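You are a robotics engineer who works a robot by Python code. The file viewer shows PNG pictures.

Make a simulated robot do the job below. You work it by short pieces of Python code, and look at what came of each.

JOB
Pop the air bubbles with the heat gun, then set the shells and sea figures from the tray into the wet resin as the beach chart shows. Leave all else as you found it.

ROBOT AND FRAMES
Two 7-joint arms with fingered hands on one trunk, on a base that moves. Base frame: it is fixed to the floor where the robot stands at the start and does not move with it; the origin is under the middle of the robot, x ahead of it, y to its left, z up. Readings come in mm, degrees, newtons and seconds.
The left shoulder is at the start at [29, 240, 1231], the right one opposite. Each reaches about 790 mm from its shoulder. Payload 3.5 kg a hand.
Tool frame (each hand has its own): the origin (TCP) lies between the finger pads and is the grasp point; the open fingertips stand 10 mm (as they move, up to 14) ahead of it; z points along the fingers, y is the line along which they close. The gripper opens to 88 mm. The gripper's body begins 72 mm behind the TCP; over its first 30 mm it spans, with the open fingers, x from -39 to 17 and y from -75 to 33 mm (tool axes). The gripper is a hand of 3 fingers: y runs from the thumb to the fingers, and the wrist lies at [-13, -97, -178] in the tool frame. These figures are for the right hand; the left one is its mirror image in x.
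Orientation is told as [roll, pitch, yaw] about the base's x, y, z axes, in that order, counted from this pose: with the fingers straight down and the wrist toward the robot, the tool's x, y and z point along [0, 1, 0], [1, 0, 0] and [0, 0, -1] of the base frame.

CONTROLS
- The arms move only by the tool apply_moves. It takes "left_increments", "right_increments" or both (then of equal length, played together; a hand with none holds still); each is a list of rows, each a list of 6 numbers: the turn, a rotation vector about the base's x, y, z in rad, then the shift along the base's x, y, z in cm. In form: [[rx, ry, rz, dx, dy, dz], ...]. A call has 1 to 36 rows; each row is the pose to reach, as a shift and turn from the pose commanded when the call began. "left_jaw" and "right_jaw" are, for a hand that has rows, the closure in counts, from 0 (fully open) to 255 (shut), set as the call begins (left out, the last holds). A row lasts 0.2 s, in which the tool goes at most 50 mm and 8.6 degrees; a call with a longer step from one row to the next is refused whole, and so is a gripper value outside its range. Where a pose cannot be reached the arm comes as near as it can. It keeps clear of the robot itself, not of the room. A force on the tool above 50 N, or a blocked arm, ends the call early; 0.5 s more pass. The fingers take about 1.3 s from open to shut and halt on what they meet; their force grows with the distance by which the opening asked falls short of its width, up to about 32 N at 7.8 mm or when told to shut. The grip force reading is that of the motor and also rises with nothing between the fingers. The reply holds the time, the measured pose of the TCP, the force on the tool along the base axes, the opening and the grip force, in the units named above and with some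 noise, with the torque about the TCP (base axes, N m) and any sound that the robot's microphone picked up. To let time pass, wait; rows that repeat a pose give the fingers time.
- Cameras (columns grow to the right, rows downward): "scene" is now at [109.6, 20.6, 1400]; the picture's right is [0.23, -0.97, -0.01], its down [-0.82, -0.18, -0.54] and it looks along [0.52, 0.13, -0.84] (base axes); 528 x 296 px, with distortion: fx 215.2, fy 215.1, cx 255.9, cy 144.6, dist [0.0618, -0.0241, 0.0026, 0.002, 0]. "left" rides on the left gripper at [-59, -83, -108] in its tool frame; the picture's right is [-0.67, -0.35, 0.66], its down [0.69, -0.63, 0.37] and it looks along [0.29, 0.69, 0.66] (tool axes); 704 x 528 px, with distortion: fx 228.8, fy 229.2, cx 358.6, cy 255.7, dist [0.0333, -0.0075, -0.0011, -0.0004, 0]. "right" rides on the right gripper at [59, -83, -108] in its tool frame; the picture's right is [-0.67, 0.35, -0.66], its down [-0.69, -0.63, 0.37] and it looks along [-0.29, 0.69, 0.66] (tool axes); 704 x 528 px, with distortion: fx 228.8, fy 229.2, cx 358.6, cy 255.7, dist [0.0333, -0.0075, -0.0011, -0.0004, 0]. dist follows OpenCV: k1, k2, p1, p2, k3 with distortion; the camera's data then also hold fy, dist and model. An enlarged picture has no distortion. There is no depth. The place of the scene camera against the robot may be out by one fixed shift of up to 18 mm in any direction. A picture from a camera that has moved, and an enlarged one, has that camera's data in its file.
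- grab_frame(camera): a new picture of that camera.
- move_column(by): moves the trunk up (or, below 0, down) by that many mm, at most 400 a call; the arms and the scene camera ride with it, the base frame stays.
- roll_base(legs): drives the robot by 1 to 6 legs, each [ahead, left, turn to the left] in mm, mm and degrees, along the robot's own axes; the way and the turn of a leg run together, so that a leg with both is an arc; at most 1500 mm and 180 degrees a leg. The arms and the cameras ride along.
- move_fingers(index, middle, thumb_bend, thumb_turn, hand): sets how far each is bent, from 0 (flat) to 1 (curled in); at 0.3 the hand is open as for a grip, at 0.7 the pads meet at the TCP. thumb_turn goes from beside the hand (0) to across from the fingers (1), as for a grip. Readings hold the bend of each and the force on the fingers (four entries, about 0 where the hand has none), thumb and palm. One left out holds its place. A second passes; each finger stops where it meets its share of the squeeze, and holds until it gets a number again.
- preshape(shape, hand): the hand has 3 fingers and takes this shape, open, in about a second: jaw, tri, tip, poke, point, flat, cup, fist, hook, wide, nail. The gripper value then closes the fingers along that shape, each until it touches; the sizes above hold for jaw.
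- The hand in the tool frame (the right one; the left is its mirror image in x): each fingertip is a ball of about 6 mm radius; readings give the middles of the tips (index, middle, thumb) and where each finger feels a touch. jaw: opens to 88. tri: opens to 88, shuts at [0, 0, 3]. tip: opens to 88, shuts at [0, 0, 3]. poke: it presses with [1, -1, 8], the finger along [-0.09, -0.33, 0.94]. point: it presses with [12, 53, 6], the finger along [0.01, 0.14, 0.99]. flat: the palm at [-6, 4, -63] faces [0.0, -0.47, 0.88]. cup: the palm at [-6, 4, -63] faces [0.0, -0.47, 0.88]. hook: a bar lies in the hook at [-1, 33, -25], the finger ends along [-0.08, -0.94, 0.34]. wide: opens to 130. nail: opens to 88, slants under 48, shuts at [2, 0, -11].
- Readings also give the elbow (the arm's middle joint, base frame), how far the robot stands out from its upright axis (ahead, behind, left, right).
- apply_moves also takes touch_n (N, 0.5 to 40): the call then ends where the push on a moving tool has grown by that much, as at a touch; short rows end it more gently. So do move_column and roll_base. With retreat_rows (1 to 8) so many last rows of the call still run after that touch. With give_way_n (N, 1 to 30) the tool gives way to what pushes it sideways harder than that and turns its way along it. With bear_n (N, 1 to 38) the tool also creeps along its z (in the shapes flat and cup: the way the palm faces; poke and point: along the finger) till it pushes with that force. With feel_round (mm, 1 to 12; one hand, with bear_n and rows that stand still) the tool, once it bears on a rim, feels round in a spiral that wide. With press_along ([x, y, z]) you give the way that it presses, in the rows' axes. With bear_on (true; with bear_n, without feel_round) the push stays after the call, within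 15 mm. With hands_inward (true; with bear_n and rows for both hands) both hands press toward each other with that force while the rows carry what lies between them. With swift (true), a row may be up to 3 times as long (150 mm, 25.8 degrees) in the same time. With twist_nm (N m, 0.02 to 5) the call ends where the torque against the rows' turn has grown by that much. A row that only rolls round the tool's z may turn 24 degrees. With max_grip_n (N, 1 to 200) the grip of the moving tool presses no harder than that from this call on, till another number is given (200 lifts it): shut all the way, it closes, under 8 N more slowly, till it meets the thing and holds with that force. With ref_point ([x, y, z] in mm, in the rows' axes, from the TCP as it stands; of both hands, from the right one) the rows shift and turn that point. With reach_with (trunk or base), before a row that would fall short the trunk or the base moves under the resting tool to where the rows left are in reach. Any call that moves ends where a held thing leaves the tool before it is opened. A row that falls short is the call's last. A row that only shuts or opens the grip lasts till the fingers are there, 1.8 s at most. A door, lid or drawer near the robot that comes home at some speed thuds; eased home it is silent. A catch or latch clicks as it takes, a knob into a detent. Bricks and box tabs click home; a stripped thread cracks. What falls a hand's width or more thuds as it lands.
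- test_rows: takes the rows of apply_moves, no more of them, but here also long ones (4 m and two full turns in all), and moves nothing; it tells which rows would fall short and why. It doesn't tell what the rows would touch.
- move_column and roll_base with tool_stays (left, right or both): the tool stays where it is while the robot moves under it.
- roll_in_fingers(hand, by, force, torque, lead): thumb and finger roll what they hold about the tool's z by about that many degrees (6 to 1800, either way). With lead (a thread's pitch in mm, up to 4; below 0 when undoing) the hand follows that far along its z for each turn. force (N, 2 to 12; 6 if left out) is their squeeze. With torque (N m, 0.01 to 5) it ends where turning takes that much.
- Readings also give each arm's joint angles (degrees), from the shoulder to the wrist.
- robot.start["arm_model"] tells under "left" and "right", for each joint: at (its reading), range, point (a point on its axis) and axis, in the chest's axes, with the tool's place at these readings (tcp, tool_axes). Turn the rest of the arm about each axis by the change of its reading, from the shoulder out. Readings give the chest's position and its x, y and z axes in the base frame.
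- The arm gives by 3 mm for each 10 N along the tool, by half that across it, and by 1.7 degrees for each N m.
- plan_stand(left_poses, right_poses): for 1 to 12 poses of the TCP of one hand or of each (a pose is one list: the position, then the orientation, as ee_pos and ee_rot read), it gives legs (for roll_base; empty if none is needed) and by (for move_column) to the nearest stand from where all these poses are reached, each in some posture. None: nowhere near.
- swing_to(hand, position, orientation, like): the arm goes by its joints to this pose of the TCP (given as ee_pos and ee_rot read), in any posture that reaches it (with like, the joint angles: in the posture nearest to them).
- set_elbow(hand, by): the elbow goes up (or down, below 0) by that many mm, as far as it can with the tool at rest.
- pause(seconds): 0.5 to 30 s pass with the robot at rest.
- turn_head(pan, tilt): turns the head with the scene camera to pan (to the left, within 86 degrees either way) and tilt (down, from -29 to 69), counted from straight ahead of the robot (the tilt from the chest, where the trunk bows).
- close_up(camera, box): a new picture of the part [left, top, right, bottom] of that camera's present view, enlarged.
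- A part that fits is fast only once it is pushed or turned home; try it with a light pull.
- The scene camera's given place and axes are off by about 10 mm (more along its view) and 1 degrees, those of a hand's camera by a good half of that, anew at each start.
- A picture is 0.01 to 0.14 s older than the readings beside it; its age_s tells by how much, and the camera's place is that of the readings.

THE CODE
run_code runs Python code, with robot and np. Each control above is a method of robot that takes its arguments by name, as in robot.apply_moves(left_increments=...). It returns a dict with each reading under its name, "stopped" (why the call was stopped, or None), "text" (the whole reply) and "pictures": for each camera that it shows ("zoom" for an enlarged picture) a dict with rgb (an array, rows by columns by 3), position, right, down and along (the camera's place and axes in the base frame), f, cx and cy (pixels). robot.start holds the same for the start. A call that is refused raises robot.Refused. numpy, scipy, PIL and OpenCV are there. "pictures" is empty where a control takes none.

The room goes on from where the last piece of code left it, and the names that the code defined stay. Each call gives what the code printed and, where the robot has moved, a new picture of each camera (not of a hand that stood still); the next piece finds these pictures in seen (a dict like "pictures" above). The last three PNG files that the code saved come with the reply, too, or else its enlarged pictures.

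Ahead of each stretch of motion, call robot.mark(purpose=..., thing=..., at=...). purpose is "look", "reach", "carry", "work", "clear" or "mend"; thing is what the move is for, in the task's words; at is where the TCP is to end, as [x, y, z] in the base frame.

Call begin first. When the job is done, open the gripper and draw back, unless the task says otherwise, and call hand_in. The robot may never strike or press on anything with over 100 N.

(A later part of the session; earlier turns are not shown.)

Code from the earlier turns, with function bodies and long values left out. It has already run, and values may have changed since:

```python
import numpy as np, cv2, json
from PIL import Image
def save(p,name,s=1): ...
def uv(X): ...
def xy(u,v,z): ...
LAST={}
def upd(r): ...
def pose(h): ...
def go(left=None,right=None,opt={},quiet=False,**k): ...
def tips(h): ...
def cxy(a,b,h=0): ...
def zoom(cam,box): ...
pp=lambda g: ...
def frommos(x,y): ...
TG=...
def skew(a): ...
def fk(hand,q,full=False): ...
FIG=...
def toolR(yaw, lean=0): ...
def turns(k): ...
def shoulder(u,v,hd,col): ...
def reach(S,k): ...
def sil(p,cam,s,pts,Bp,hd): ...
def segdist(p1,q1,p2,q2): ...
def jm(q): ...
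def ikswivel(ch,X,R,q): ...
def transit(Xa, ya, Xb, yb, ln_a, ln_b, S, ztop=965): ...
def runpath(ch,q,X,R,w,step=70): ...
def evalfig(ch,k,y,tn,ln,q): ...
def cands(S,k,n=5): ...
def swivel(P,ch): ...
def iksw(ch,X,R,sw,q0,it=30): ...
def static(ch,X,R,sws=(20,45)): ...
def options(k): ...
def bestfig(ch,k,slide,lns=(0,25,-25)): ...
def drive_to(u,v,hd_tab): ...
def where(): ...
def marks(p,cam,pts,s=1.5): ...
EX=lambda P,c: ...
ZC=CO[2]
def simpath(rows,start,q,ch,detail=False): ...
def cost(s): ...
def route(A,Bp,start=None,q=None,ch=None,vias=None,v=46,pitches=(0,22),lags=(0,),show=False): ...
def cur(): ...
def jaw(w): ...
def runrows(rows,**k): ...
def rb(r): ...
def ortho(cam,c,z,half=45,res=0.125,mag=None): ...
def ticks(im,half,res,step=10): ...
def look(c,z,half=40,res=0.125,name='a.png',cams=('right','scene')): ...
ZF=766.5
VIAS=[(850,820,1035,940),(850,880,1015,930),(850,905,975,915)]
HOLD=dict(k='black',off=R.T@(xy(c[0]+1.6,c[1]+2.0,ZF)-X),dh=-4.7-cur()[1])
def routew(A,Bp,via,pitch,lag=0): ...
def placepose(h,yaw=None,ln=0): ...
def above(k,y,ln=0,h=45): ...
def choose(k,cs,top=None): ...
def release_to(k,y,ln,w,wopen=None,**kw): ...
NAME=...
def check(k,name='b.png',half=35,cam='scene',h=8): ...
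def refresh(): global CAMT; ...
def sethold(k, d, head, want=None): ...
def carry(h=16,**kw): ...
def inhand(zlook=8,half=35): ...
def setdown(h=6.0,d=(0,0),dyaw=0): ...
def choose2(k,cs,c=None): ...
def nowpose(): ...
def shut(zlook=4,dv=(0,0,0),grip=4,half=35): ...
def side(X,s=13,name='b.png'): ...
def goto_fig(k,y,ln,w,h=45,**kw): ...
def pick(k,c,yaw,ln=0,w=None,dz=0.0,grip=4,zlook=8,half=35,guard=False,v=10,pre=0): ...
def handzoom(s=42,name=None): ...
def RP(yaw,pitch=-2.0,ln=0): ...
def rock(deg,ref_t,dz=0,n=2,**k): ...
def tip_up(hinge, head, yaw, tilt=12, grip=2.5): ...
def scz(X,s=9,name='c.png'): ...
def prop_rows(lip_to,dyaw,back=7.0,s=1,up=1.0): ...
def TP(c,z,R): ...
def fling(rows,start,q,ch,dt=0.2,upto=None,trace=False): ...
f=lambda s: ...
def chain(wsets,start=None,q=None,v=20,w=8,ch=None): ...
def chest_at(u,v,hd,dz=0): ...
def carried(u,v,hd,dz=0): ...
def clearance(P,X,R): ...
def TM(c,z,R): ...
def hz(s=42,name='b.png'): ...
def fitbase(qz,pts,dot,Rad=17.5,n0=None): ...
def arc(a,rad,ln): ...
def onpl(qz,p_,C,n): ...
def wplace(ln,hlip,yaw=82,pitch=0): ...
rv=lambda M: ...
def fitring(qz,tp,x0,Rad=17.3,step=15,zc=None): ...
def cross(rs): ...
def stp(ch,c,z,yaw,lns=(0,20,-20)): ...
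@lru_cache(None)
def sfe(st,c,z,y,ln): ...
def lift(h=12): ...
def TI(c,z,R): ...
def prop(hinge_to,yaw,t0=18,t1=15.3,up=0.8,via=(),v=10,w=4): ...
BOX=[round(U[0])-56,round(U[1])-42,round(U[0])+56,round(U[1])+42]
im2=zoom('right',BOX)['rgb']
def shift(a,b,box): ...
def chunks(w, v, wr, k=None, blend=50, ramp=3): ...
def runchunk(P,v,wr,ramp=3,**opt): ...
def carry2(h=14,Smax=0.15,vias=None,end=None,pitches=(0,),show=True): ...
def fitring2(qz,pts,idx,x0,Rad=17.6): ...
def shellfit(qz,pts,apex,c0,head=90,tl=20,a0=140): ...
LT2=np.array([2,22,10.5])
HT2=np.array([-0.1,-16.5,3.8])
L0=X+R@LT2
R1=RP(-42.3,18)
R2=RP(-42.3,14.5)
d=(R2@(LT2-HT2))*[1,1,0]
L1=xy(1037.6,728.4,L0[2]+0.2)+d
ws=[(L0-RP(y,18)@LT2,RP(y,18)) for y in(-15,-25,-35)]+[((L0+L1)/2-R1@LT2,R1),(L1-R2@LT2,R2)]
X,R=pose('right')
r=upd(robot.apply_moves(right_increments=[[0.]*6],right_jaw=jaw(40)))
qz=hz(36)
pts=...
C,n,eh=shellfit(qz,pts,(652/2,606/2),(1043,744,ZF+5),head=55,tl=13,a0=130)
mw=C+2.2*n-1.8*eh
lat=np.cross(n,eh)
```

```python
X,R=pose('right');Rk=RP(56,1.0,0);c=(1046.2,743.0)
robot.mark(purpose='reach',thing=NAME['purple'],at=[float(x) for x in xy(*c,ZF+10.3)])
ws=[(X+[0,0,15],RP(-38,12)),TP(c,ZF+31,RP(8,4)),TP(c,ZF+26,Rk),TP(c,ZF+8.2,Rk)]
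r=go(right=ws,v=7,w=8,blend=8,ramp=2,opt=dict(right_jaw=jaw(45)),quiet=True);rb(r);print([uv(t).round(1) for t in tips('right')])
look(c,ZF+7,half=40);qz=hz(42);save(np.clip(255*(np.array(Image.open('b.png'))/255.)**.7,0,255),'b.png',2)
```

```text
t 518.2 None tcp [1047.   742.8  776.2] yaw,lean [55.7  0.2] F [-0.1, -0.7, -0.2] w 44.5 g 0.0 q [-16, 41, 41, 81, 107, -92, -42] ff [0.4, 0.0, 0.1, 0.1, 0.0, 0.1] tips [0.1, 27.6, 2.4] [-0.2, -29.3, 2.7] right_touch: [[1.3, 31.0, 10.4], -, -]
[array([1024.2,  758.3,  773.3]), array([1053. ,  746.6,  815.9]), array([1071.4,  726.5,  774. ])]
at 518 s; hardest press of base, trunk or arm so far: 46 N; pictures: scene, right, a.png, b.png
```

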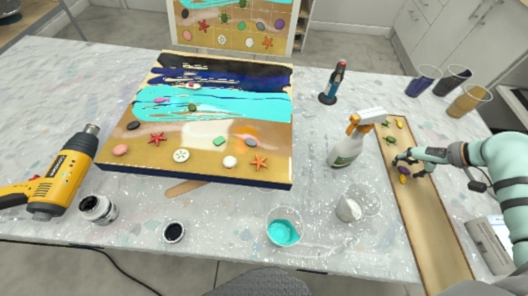

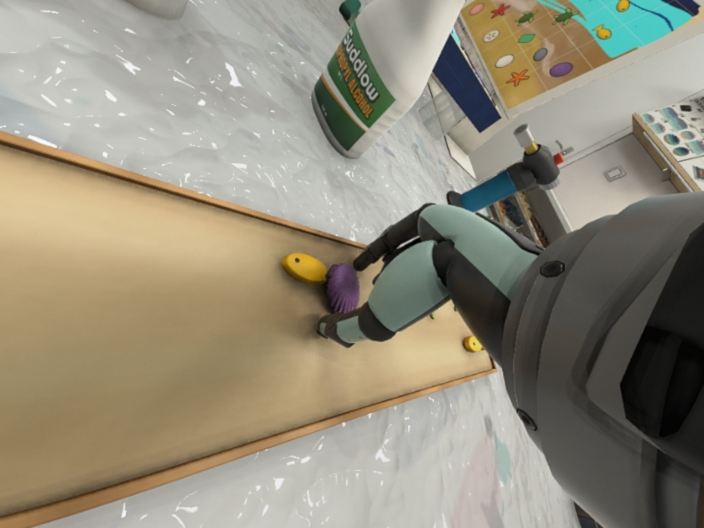

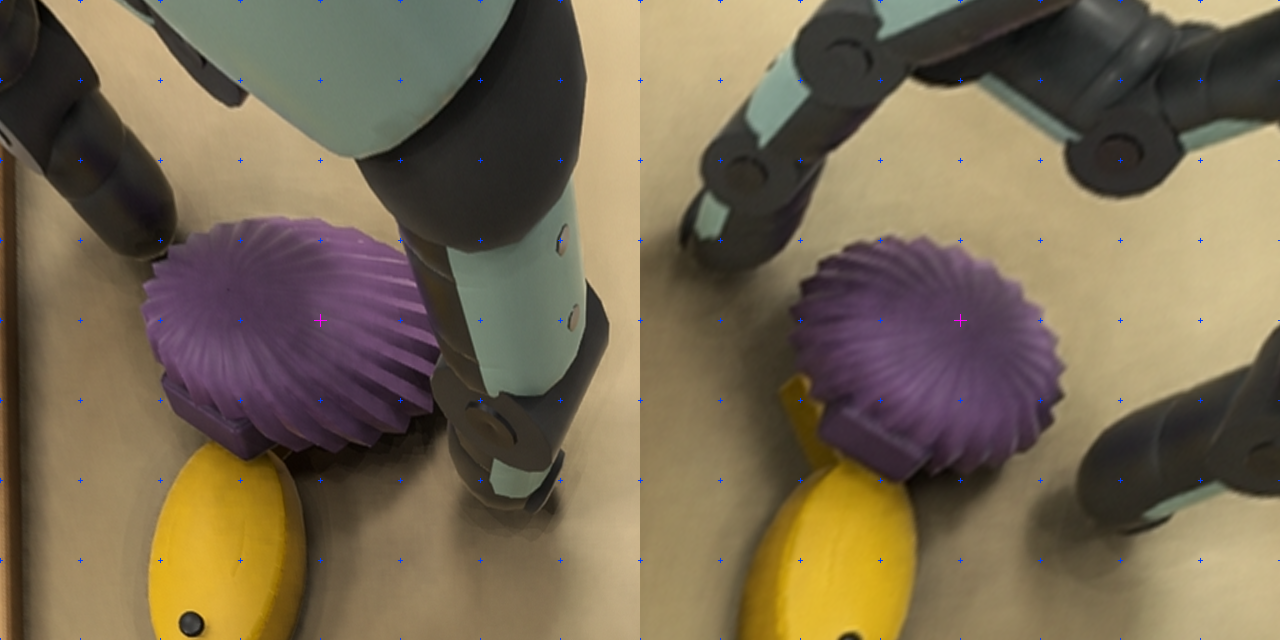

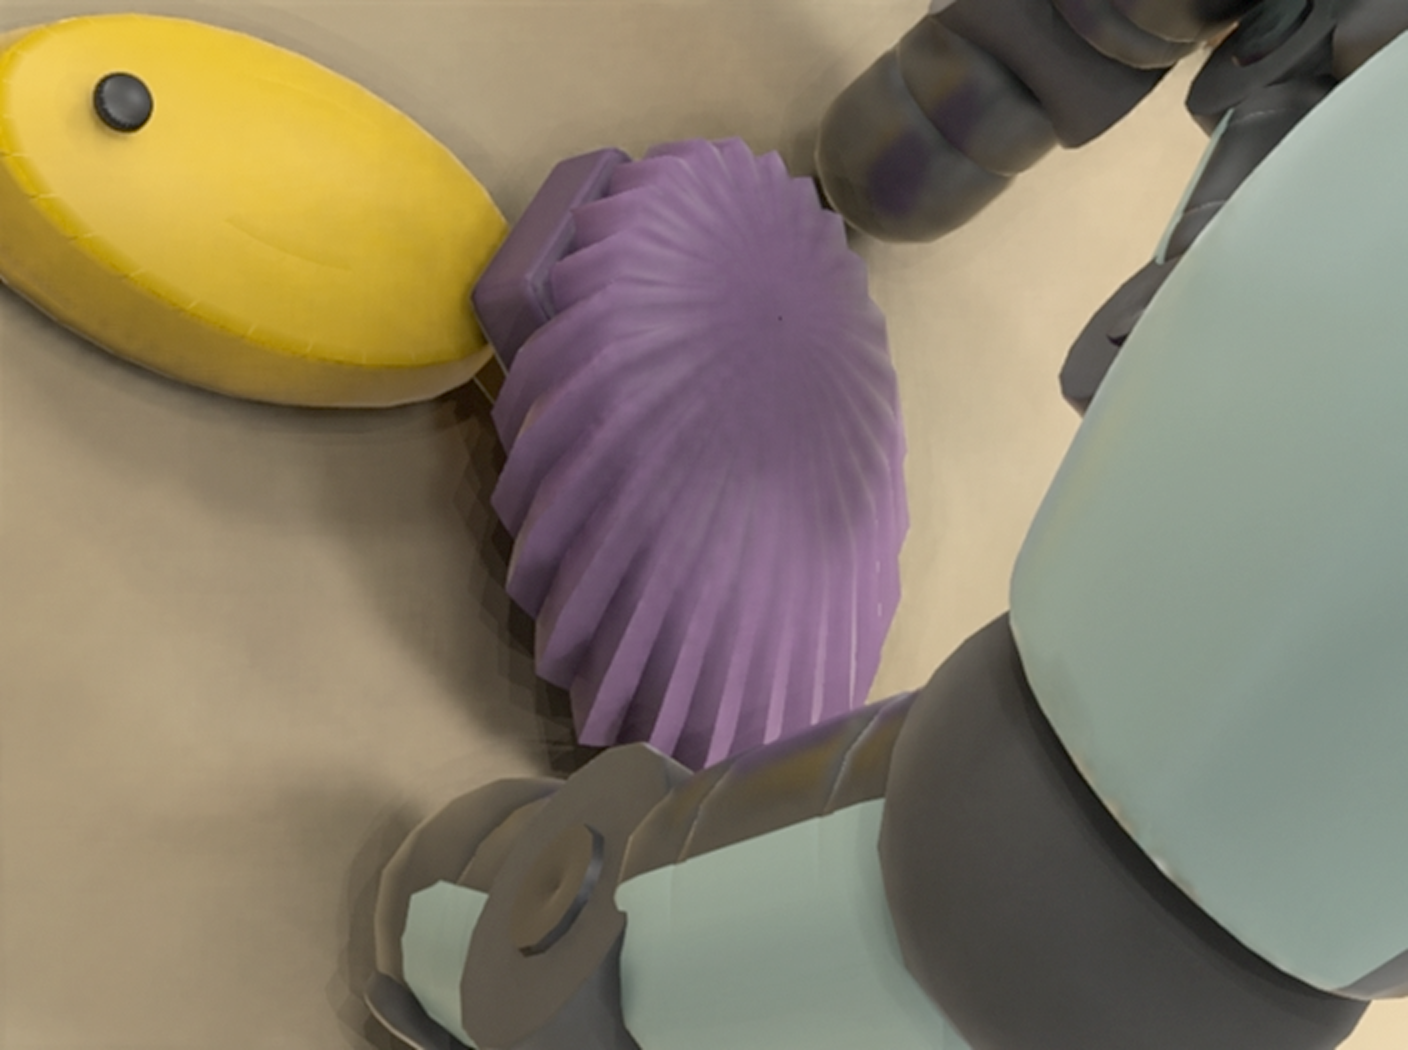

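```python
r=upd(robot.apply_moves(right_increments=[[0,0,0,*map(float,xy(-1.4,0.9,0)/10)]]*2,right_jaw=255,max_grip_n=3));rb(r)
if min(r['right_finger forces'][0],r['right_finger forces'][4])<1.0: r=upd(robot.pause(seconds=0.5));rb(r)
HOLD.clear();HOLD.update(k='purple',off=np.array([-0.6,0,6.]),yaw=25.4,ln=9)
ok=lift(7);print(ok)
im5=zoom('right',BOX)['rgb'];save(np.hstack([im2,im5]),'a.png')
```

```text
t 519.1 None tcp [1043.7  744.1  778.3] yaw,lean [55.7  0.2] F [-0.3, 0.6, 0.6] w 28.7 g 2.7 q [-16, 41, 41, 81, 107, -92, -42] ff [2.6, 0.1, 0.0, 0.0, 1.6, 0.1] tips [-1.7, 20.9, 4.3] [0.0, -22.8, 3.2] right_touch: [[0.8, 17.5, 6.2], -, [0.0, -17.3, 3.9]]
t 520.0 None tcp [1044.2  742.9  783.3] yaw,lean [55.8  0.2] F [-0.2, 0.1, -0.3] w 29.4 g 3.3 q [-16, 42, 41, 82, 107, -93, -41] ff [3.3, 0.1, 0.0, 0.0, 3.2, 0.1] tips [0.1, 19.3, 4.0] [-0.3, -23.6, 1.8] right_touch: [[0.1, 16.7, 3.7], -, [-0.1, -18.9, 3.8]]
touch offsets [array([ 0. , -2.6, -0.3]), array([0.2, 4.7, 2. ])]
True
at 520 s; hardest press of base, trunk or arm so far: 46 N; pictures: scene, right, a.png
```

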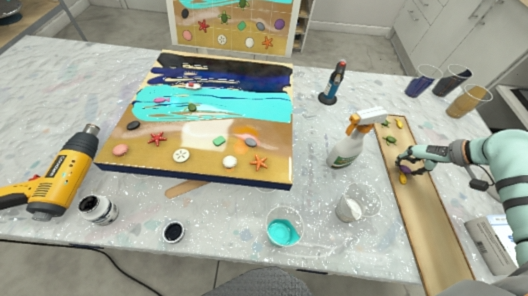

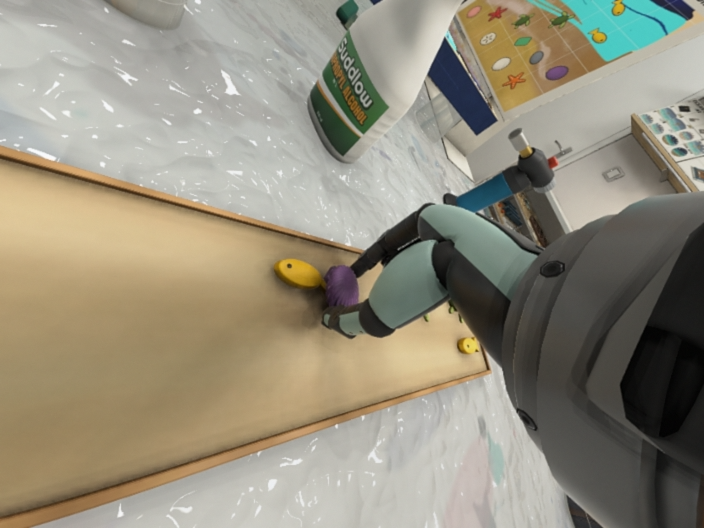

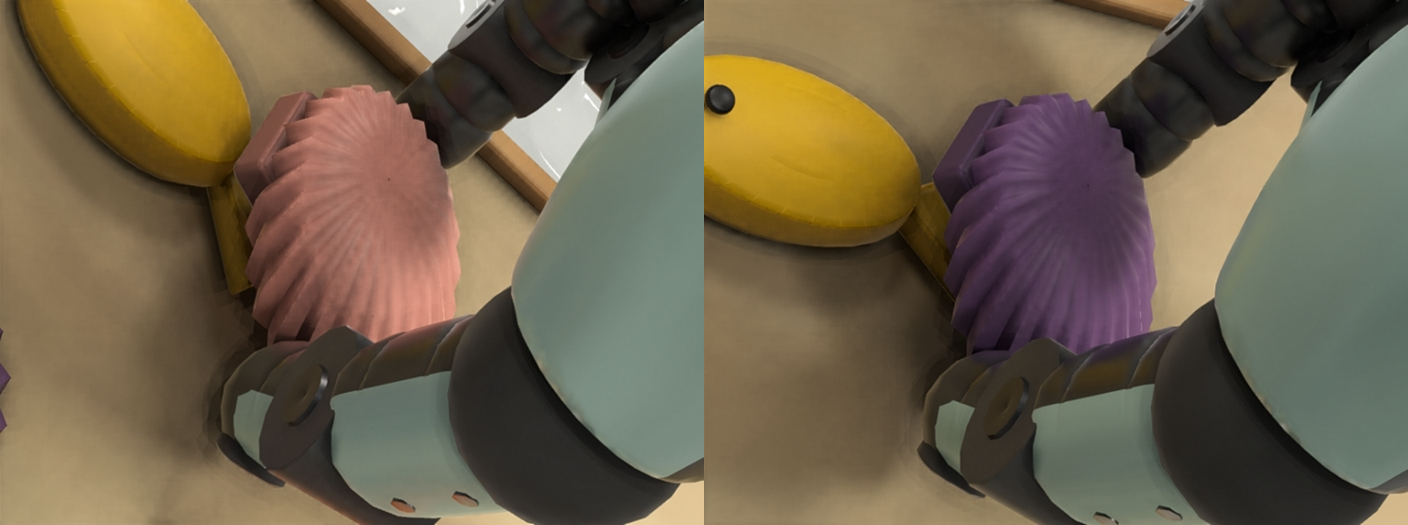

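```python
r=carry2(h=18,Smax=0.09)
im6=zoom('right',BOX)['rgb'];save(np.hstack([im5,im6]),'b.png')
X,R=pose('right');print(uv(X+R@HOLD['off']),uv(cxy(*TG['purple'][:2])),uv(LAST['right_elbow']));side(X,18,'c.png');check('purple','a.png',cam='right',h=(X+R@HOLD['off'])[2]-ZC+1);pass
```

```text
(850, 905, 975, 915) -0.6 {'err': 0.2, 'cl': (50, 'thumb', 'sprayhead'), 'jm': (10, 4), 'dq': 10, 'sw': 62, 'j6': 84, 'n': 22} [-0.03, 0.11, 0.186] v 16
{'err': 0.3, 'cl': (71, 'cam', 'sprayhead'), 'jm': (47, 1), 'dq': 3, 'sw': 62, 'j6': 85, 'n': 24} [-0.026, 0.015, 0.028]
t 526.0 None tcp [901.3 895.1 973.9] yaw,lean [37.5  5.6] F [-0.3, -0.9, -0.5] w 28.8 g 3.1 q [6, 68, 20, 94, 94, -85, 13] ff [3.0, 0.0, 0.0, 0.0, 3.0, 0.0] tips [0.8, 19.4, 2.8] [-1.0, -22.7, 2.8] right_touch: [[-0.2, 15.6, 4.3], -, [-0.6, -17.1, 4.3]]
{'err': 0.2, 'cl': (50, 'thumb', 'sprayhead'), 'jm': (10, 4), 'dq': 5, 'sw': 61, 'j6': 85, 'n': 24} [0.009, 0.033, 0.061]
t 531.4 None tcp [658.4 713.3 892.7] yaw,lean [25.3  8.6] F [0.7, 0.3, 0.1] w 29.6 g 3.0 q [25, 53, -29, 134, 62, -119, 95] ff [2.8, 0.1, 0.0, 0.0, 3.0, 0.0] tips [0.8, 19.4, 2.8] [0.6, -22.5, 3.0] right_touch: [[1.1, 15.5, 3.8], -, [-0.2, -18.1, 3.7]]
[659.8 714.  886.9] [661.  715.2 870. ] [ 966.7  601.5 1000.6]
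at 531 s; hardest press of base, trunk or arm so far: 46 N; pictures: scene, right, b.png, c.png, a.png
```

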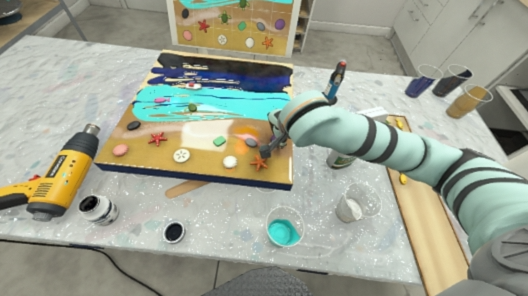

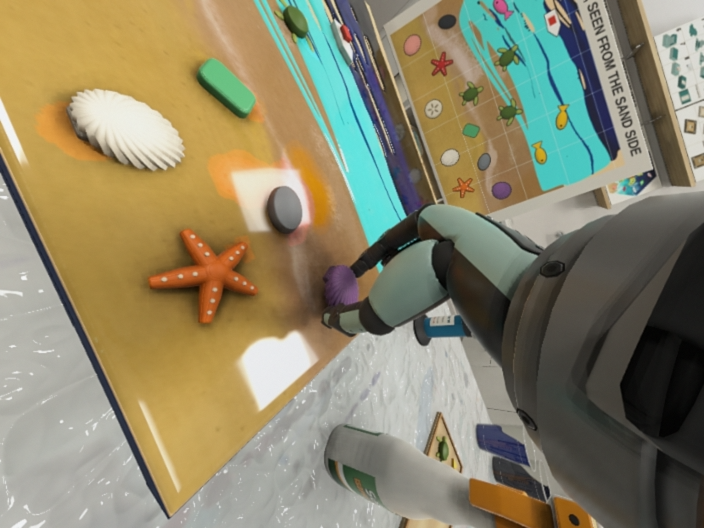

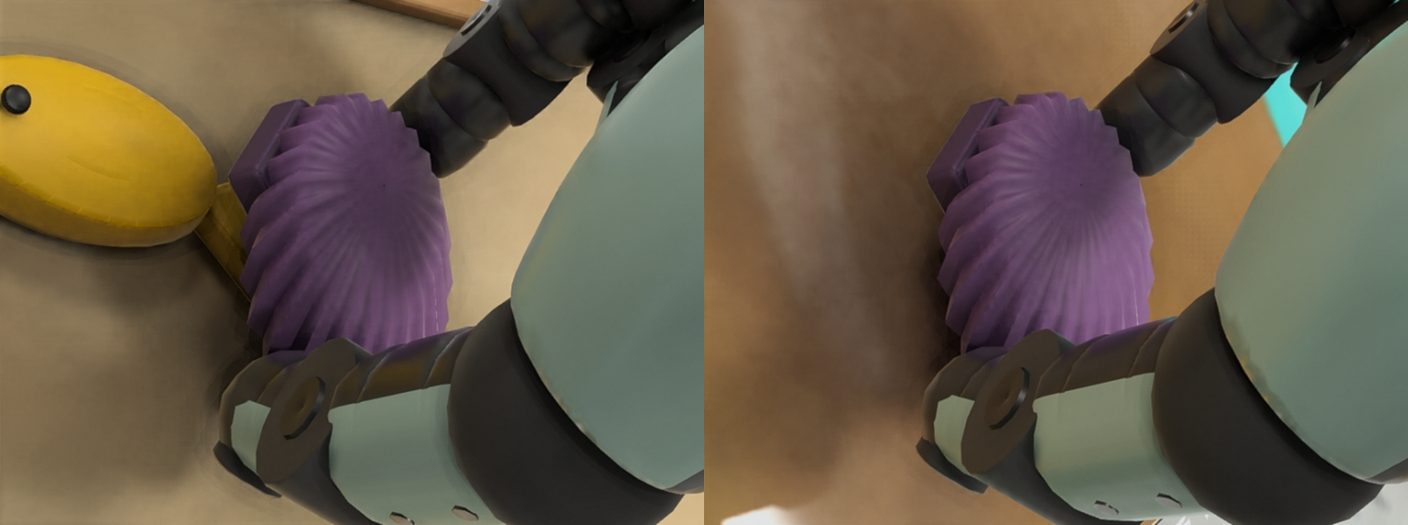

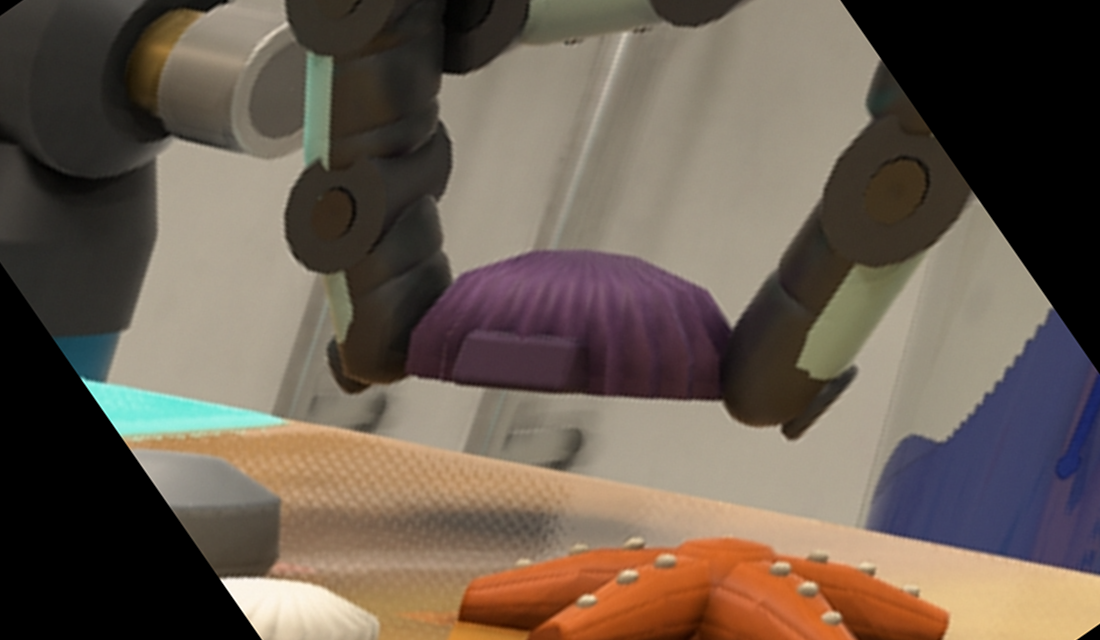

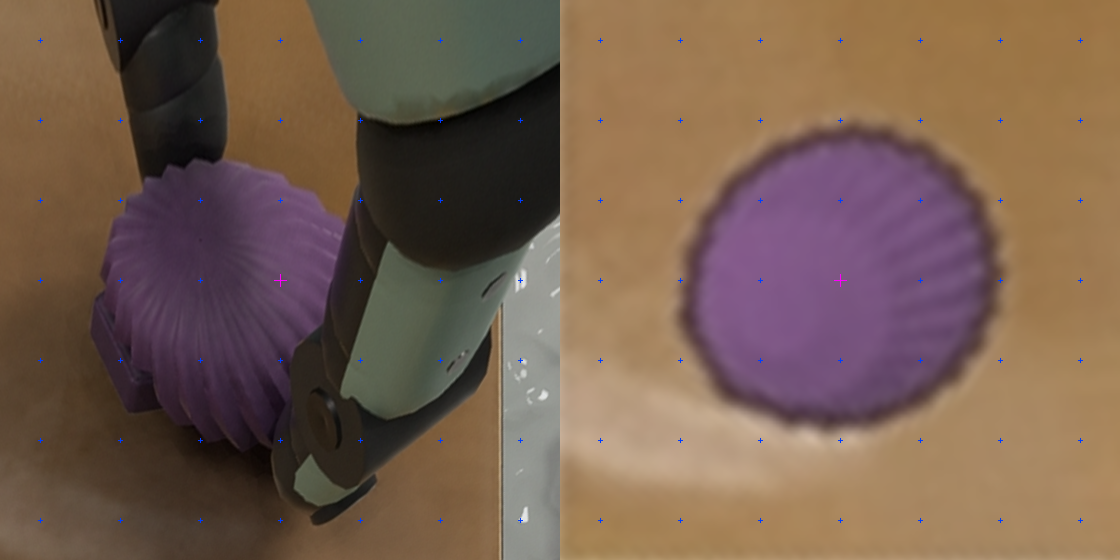

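```python
X,R=pose('right')
r=go(right=[(X+xy(2.0,1.4,882.4-X[2]),R)],v=4,ramp=2,quiet=True);rb(r)
robot.mark(purpose='clear',thing=NAME['purple'],at=[float(x) for x in X+[0,0,30]])
r=upd(robot.apply_moves(right_increments=[[0.]*6],right_jaw=jaw(44)));rb(r)
side(X-[0,0,10],18,'c.png');check('purple','a.png',cam='right',h=4)
FIG['yb']=(1033.5,714,-100);FIG['ya']=(1083,926,-89)
choose('yb',[(-100,81,0),(-100,81,-10),(-100,81,-20),(-100,81,-30),(-90,81,-20)])
choose('ya',[(-89,89,0),(-89,89,-10),(-89,89,-20),(-89,89,-30)])
o=[ticks(ortho('scene',c_,ZF+5,40,40/320)[0],40,40/320) for c_ in((1034,718),(1083,928))];save(np.hstack(o),'b.png')
```

```text
t 532.6 None tcp [662.8 716.1 883. ] yaw,lean [25.2  8.8] F [-0.5, -0.3, -0.2] w 29.6 g 3.0 q [24, 53, -30, 132, 59, -116, 93] ff [2.9, 0.0, 0.0, 0.0, 3.0, 0.0] tips [0.8, 19.4, 2.8] [0.6, -22.5, 3.0] right_touch: [[0.8, 16.0, 4.2], -, [-0.1, -18.1, 4.3]]
t 533.8 None tcp [662.7 716.  883. ] yaw,lean [25.3  8.7] F [-0.3, 0.7, 0.3] w 42.4 g 0.1 q [24, 53, -30, 132, 60, -116, 93] ff [0.0, 0.0, 0.0, 0.1, 0.0, 0.0] tips [-0.3, 26.4, 2.9] [0.6, -28.9, 3.3]
(-100, -19, 0) 711 in {'err': 23.2, 'cl': (26, 'fore', 'sprayhead'), 'jm': (3, 1), 'dq': 82, 'sw': 178, 'j6': 41, 'n': 18} at 53 32 ('cam', 'spray') 
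      out {'err': 125.6, 'cl': (28, 'fore', 'sprayhead'), 'jm': (3, 1), 'dq': 12, 'sw': 132, 'j6': 38, 'n': 18}
(-100, -19, -10) 120 in {'err': 0.1, 'cl': (22, 'fore', 'sprayhead'), 'jm': (3, 7), 'dq': 21, 'sw': 42, 'j6': 117, 'n': 19} at 0 21 ('fore', 'sprayhead') 
      out {'err': 0.3, 'cl': (17, 'fore', 'sprayhead'), 'jm': (3, 7), 'dq': 9, 'sw': 49, 'j6': 119, 'n': 18}
(-100, -19, -20) 124 in {'err': 0.1, 'cl': (18, 'cam', 'sprayhead'), 'jm': (3, 7), 'dq': 12, 'sw': 48, 'j6': 117, 'n': 19} at 0 18 ('cam', 'spray') 
      out {'err': 0.3, 'cl': (16, 'fore', 'sprayhead'), 'jm': (3, 7), 'dq': 8, 'sw': 50, 'j6': 107, 'n': 18}
(-100, -19, -30) 108 in {'err': 0.0, 'cl': (21, 'cam', 'sprayhead'), 'jm': (6, 7), 'dq': 12, 'sw': 47, 'j6': 117, 'n': 19} at 0 13 ('fore', 'cup') 
      out {'err': 0.0, 'cl': (16, 'fore', 'sprayhead'), 'jm': (5, 7), 'dq': 7, 'sw': 49, 'j6': 94, 'n': 18}
(-90, -9, -20) 114 in {'err': 0.0, 'cl': (17, 'cam', 'sprayhead'), 'jm': (10, 4), 'dq': 10, 'sw': 58, 'j6': 117, 'n': 18} at 0 15 ('cam', 'spray') 
      out {'err': 0.3, 'cl': (9, 'fore', 'sprayhead'), 'jm': (11, 7), 'dq': 7, 'sw': 53, 'j6': 96, 'n': 18}
(-89, 0, 0) 62 in {'err': 0.1, 'cl': (50, 'fore', 'sprayhead'), 'jm': (10, 4), 'dq': 11, 'sw': 64, 'j6': 100, 'n': 17} at 0 30 ('fore', 'sprayhead') 
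      out {'err': 0.3, 'cl': (23, 'fore', 'sprayhead'), 'jm': (22, 4), 'dq': 12, 'sw': 56, 'j6': 94, 'n': 17}
(-89, 0, -10) 58 in {'err': 0.1, 'cl': (56, 'fore', 'sprayhead'), 'jm': (10, 4), 'dq': 11, 'sw': 62, 'j6': 98, 'n': 17} at 0 45 ('fore', 'sprayhead') 
      out {'err': 0.3, 'cl': (25, 'fore', 'sprayhead'), 'jm': (27, 4), 'dq': 9, 'sw': 55, 'j6': 93, 'n': 17}
(-89, 0, -20) 58 in {'err': 0.1, 'cl': (55, 'fore', 'sprayhead'), 'jm': (10, 4), 'dq': 10, 'sw': 58, 'j6': 92, 'n': 18} at 0 50 ('fore', 'sprayhead') 
      out {'err': 0.3, 'cl': (23, 'fore', 'sprayhead'), 'jm': (24, 4), 'dq': 8, 'sw': 53, 'j6': 88, 'n': 17}
(-89, 0, -30) 64 in {'err': 0.1, 'cl': (51, 'fore', 'sprayhead'), 'jm': (10, 4), 'dq': 10, 'sw': 51, 'j6': 85, 'n': 18} at 0 53 ('fore', 'spray') 
      out {'err': 0.3, 'cl': (16, 'fore', 'sprayhead'), 'jm': (23, 4), 'dq': 7, 'sw': 51, 'j6': 81, 'n': 17}
at 534 s; hardest press of base, trunk or arm so far: 46 N; pictures: scene, right, c.png, a.png, b.png
```

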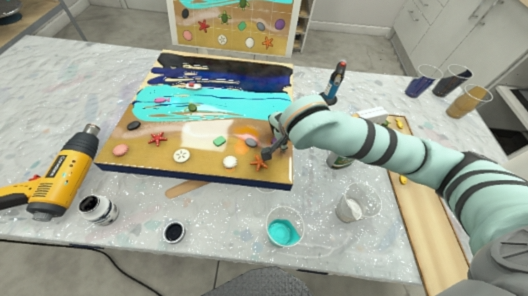

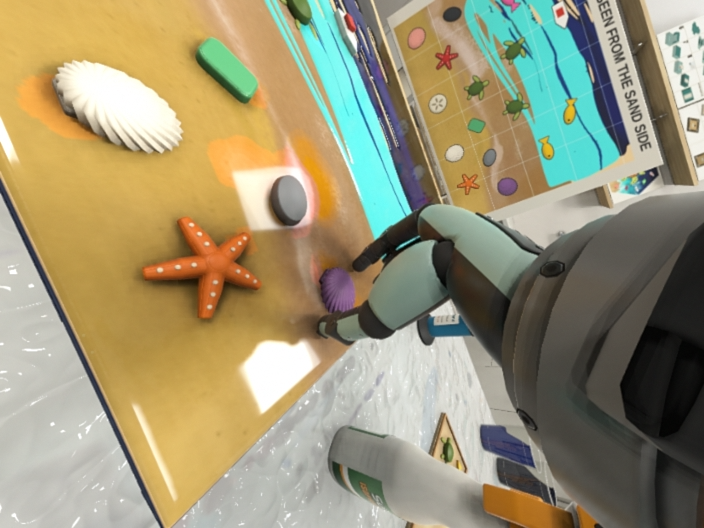

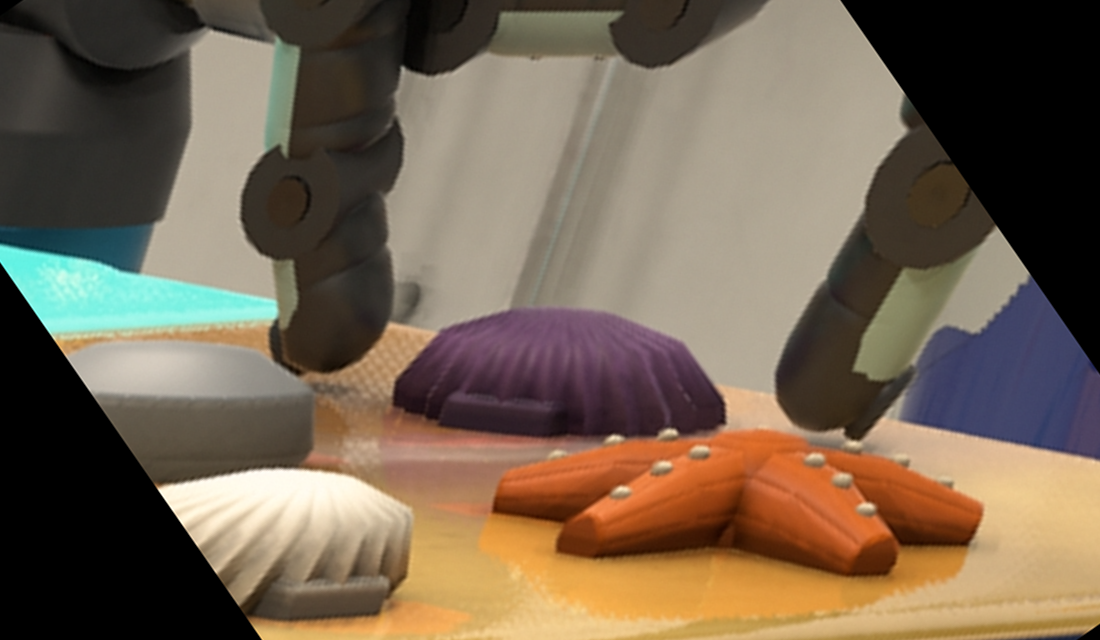

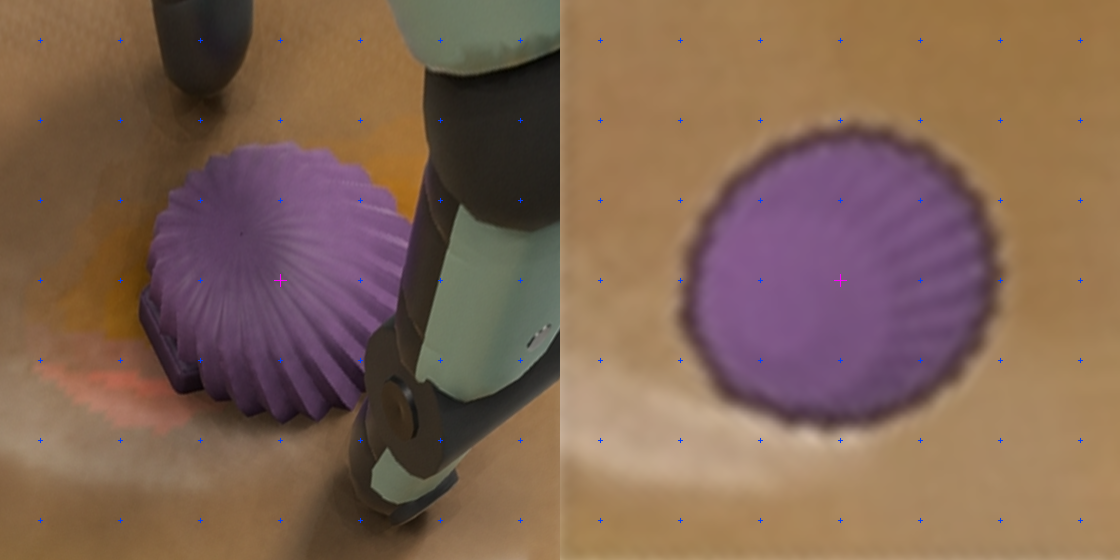

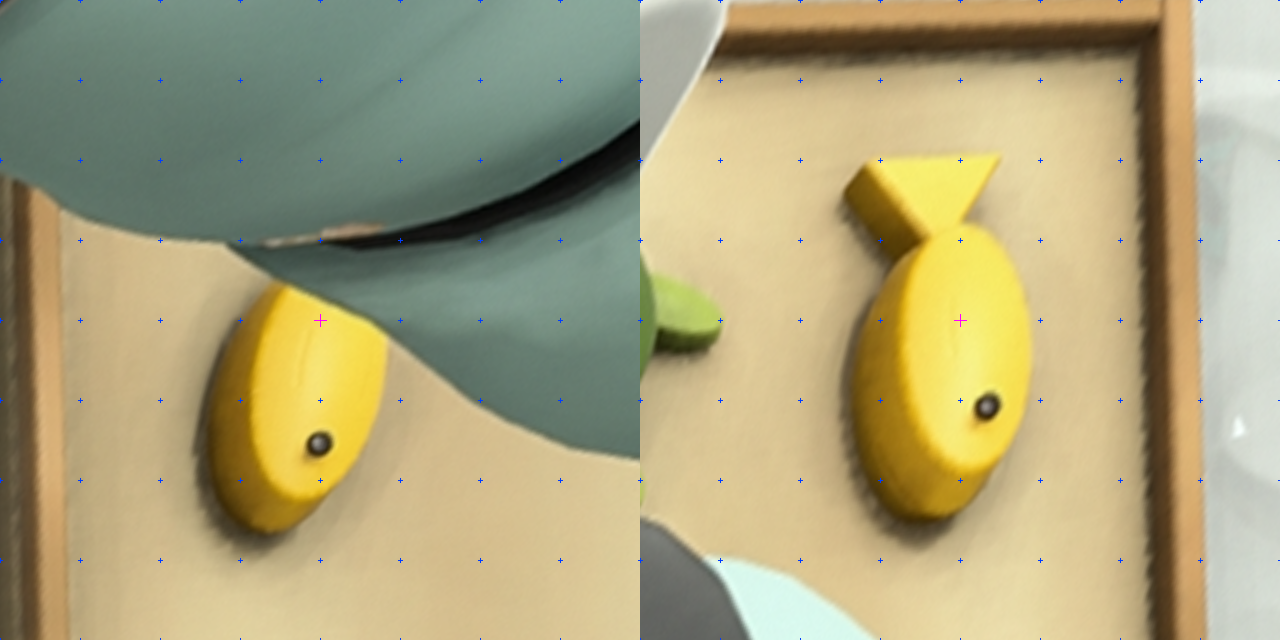

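```python
FIG['t1']=(1033,927,93)
choose('t1',[(53,-29,10),(53,-29,15),(53,-29,20)])
for v_ in(830,880,938):
    FIG['yb']=(1036,v_,-101);print(v_);choose('yb',[(-101,82,-10),(-101,82,-20)])
FIG['yb']=(1033.5,712,-100)
r=goto_fig('t1',53,15,35,h=42)
look((1033,927),ZF+5,half=40)
```

```text
(53, 24, 10) 52 in {'err': 0.1, 'cl': (52, 'thumb', 'sprayhead'), 'jm': (9, 4), 'dq': 13, 'sw': 40, 'j6': 81, 'n': 17} at 0 74 ('cam', 'top') 
      out {'err': 0.3, 'cl': (23, 'upper', 'sprayhead'), 'jm': (26, 4), 'dq': 12, 'sw': 49, 'j6': 79, 'n': 19}
(53, 24, 15) 50 in {'err': 0.1, 'cl': (52, 'thumb', 'sprayhead'), 'jm': (9, 4), 'dq': 13, 'sw': 41, 'j6': 77, 'n': 17} at 0 67 ('cam', 'top') 
      out {'err': 0.3, 'cl': (24, 'fore', 'sprayhead'), 'jm': (31, 4), 'dq': 12, 'sw': 48, 'j6': 75, 'n': 19}
(53, 24, 20) 46 in {'err': 0.1, 'cl': (52, 'thumb', 'sprayhead'), 'jm': (9, 4), 'dq': 13, 'sw': 42, 'j6': 72, 'n': 17} at 0 59 ('cam', 'top') 
      out {'err': 0.3, 'cl': (26, 'upper', 'sprayhead'), 'jm': (31, 6), 'dq': 12, 'sw': 46, 'j6': 70, 'n': 19}
830
(-101, -19, -10) 163 in {'err': 0.1, 'cl': (6, 'fore', 'sprayhead'), 'jm': (3, 7), 'dq': 13, 'sw': 56, 'j6': 117, 'n': 19} at 0 4 ('fore', 'sprayhead') 
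      out {'err': 0.3, 'cl': (3, 'fore', 'sprayhead'), 'jm': (5, 7), 'dq': 9, 'sw': 53, 'j6': 118, 'n': 17}
(-101, -19, -20) 206 in {'err': 0.0, 'cl': (-9, 'fore', 'sprayhead'), 'jm': (3, 7), 'dq': 12, 'sw': 54, 'j6': 117, 'n': 19} at 0 -6 ('fore', 'sprayhead') 
      out {'err': 0.3, 'cl': (-9, 'fore', 'sprayhead'), 'jm': (3, 7), 'dq': 8, 'sw': 53, 'j6': 106, 'n': 17}
880
(-101, -19, -10) 114 in {'err': 0.0, 'cl': (21, 'fore', 'sprayhead'), 'jm': (7, 7), 'dq': 9, 'sw': 65, 'j6': 117, 'n': 19} at 0 13 ('fore', 'sprayhead') 
      out {'err': 0.3, 'cl': (14, 'fore', 'sprayhead'), 'jm': (9, 7), 'dq': 8, 'sw': 57, 'j6': 117, 'n': 17}
(-101, -19, -20) 155 in {'err': 0.0, 'cl': (5, 'fore', 'sprayhead'), 'jm': (6, 7), 'dq': 12, 'sw': 57, 'j6': 117, 'n': 19} at 0 4 ('fore', 'sprayhead') 
      out {'err': 0.3, 'cl': (3, 'fore', 'sprayhead'), 'jm': (7, 7), 'dq': 8, 'sw': 54, 'j6': 106, 'n': 17}
938
(-101, -19, -10) 119 in {'err': 0.1, 'cl': (18, 'fore', 'sprayhead'), 'jm': (10, 4), 'dq': 10, 'sw': 62, 'j6': 108, 'n': 19} at 0 0 ('fore', 'sprayhead') 
      out {'err': 0.3, 'cl': (7, 'fore', 'sprayhead'), 'jm': (19, 7), 'dq': 11, 'sw': 56, 'j6': 102, 'n': 17}
(-101, -19, -20) 131 in {'err': 0.1, 'cl': (11, 'fore', 'sprayhead'), 'jm': (10, 4), 'dq': 10, 'sw': 59, 'j6': 106, 'n': 19} at 0 1 ('fore', 'sprayhead') 
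      out {'err': 0.3, 'cl': (5, 'fore', 'sprayhead'), 'jm': (15, 7), 'dq': 9, 'sw': 55, 'j6': 101, 'n': 17}
12 {'err': np.float64(0.1), 'cl': (51, 'thumb', 'sprayhead'), 'jm': (9, 4), 'dq': 13, 'sw': 42, 'j6': 76, 'n': 17} ((850, 880, 1015, 930), 0, -0.6)
t 538.2 None tcp [1031.3  927.7  808.8] yaw,lean [52.6 15.3] F [0.8, 0.1, -1.0] w 35.3 g 0.1 q [13, 52, 31, 54, 90, -77, -55] ff [0.0, 0.1, 0.0, 0.0, 0.0, 0.0] tips [-0.3, 23.5, 2.5] [0.0, -24.1, 2.3]
at 538 s; hardest press of base, trunk or arm so far: 46 N; pictures: scene, right, a.png
```

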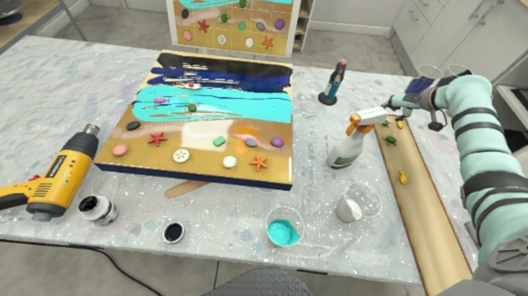

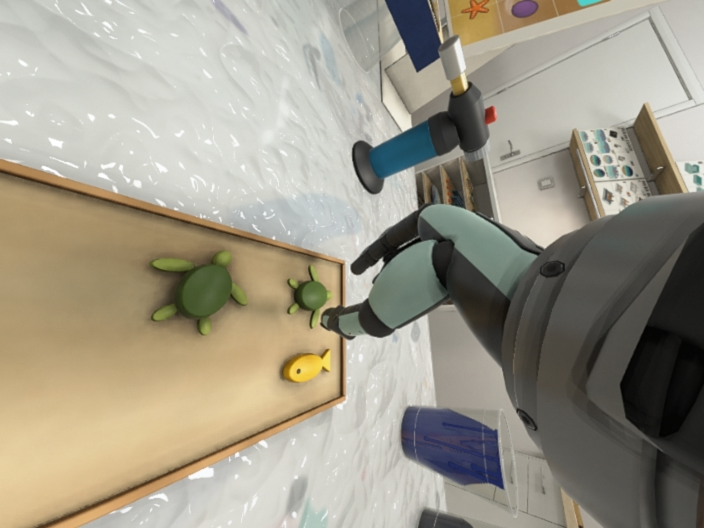

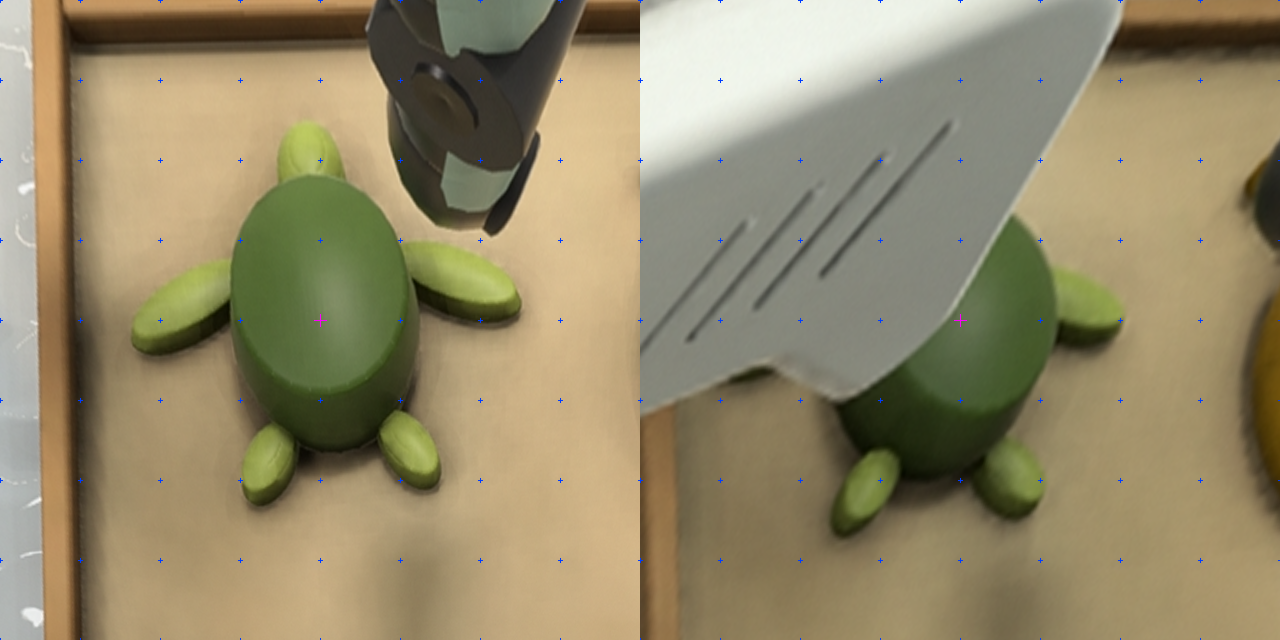

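```python
import inspect
print(VIAS)
look((1033,928),ZF+5,half=35,res=35/320)
```

```text
[(850, 820, 1035, 940), (850, 880, 1015, 930), (850, 905, 975, 915)]
at 538 s; hardest press of base, trunk or arm so far: 46 N; pictures: a.png
```

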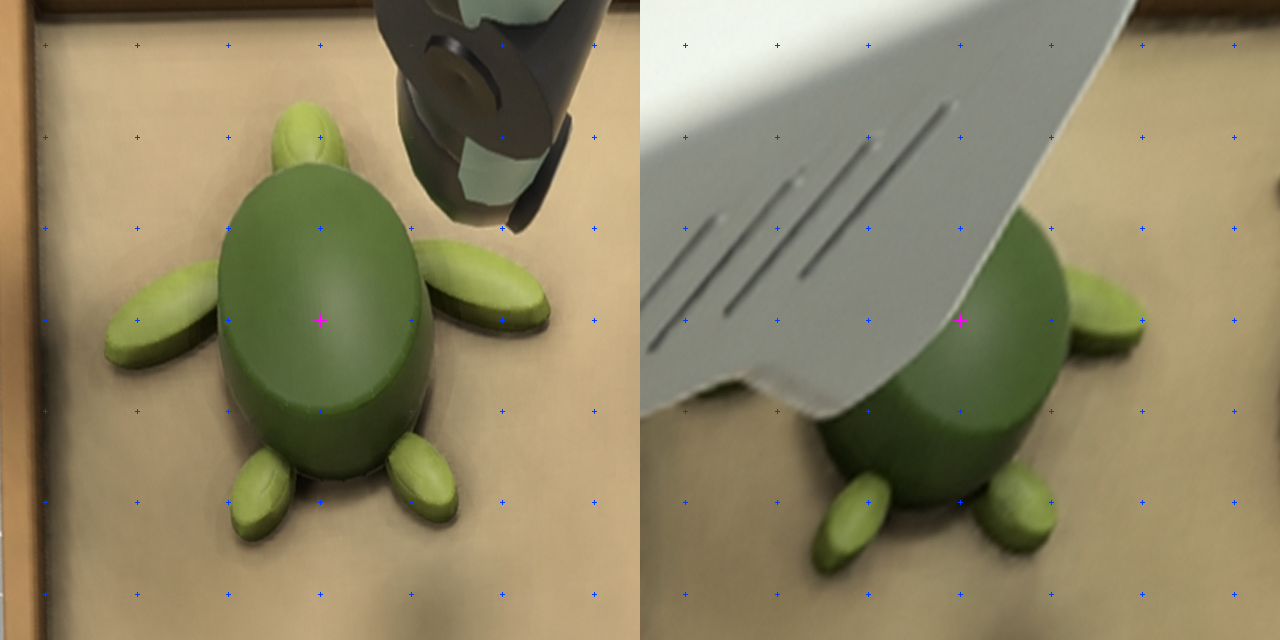

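```python
r=pick('t1',(1034.4,932.3),55,ln=15,w=35,dz=-0.5,grip=4,zlook=5)
```

```text
t 539.8 None tcp [1032.7  931.6  775.9] yaw,lean [55.2 15.2] F [-0.2, -1.5, 2.1] w 35.3 g 0.1 q [19, 51, 30, 41, 90, -74, -67] ff [1.0, 0.1, 0.0, 0.0, 1.1, 0.0] tips [1.1, 22.0, 2.0] [-0.3, -24.5, 2.6] right_touch: [[3.8, 25.3, 10.4], -, [2.3, -27.2, 9.9]]
t 540.7 None tcp [1033.2  931.3  776.3] yaw,lean [55.2 15.2] F [-0.3, -1.0, 2.9] w 20.6 g 1.1 q [19, 51, 30, 41, 90, -75, -67] ff [1.2, 0.0, 0.1, 0.1, 2.8, 0.1] tips [0.0, 17.1, 3.6] [0.0, -17.6, 2.8] right_touch: [[1.1, 14.5, 5.7], -, [2.3, -18.5, 8.0]]
t 541.2 None tcp [1033.2  931.4  776. ] yaw,lean [55.2 15.2] F [0.3, -0.8, 1.7] w 21.5 g 4.2 q [19, 51, 30, 41, 90, -75, -67] ff [3.7, 0.0, 0.0, 0.0, 4.8, 0.0] tips [0.4, 15.5, 2.4] [-0.3, -16.1, 2.2] right_touch: [[1.0, 12.0, 4.1], -, [1.1, -13.9, 5.2]]
at 541 s; hardest press of base, trunk or arm so far: 46 N; pictures: scene, right, a.png
```

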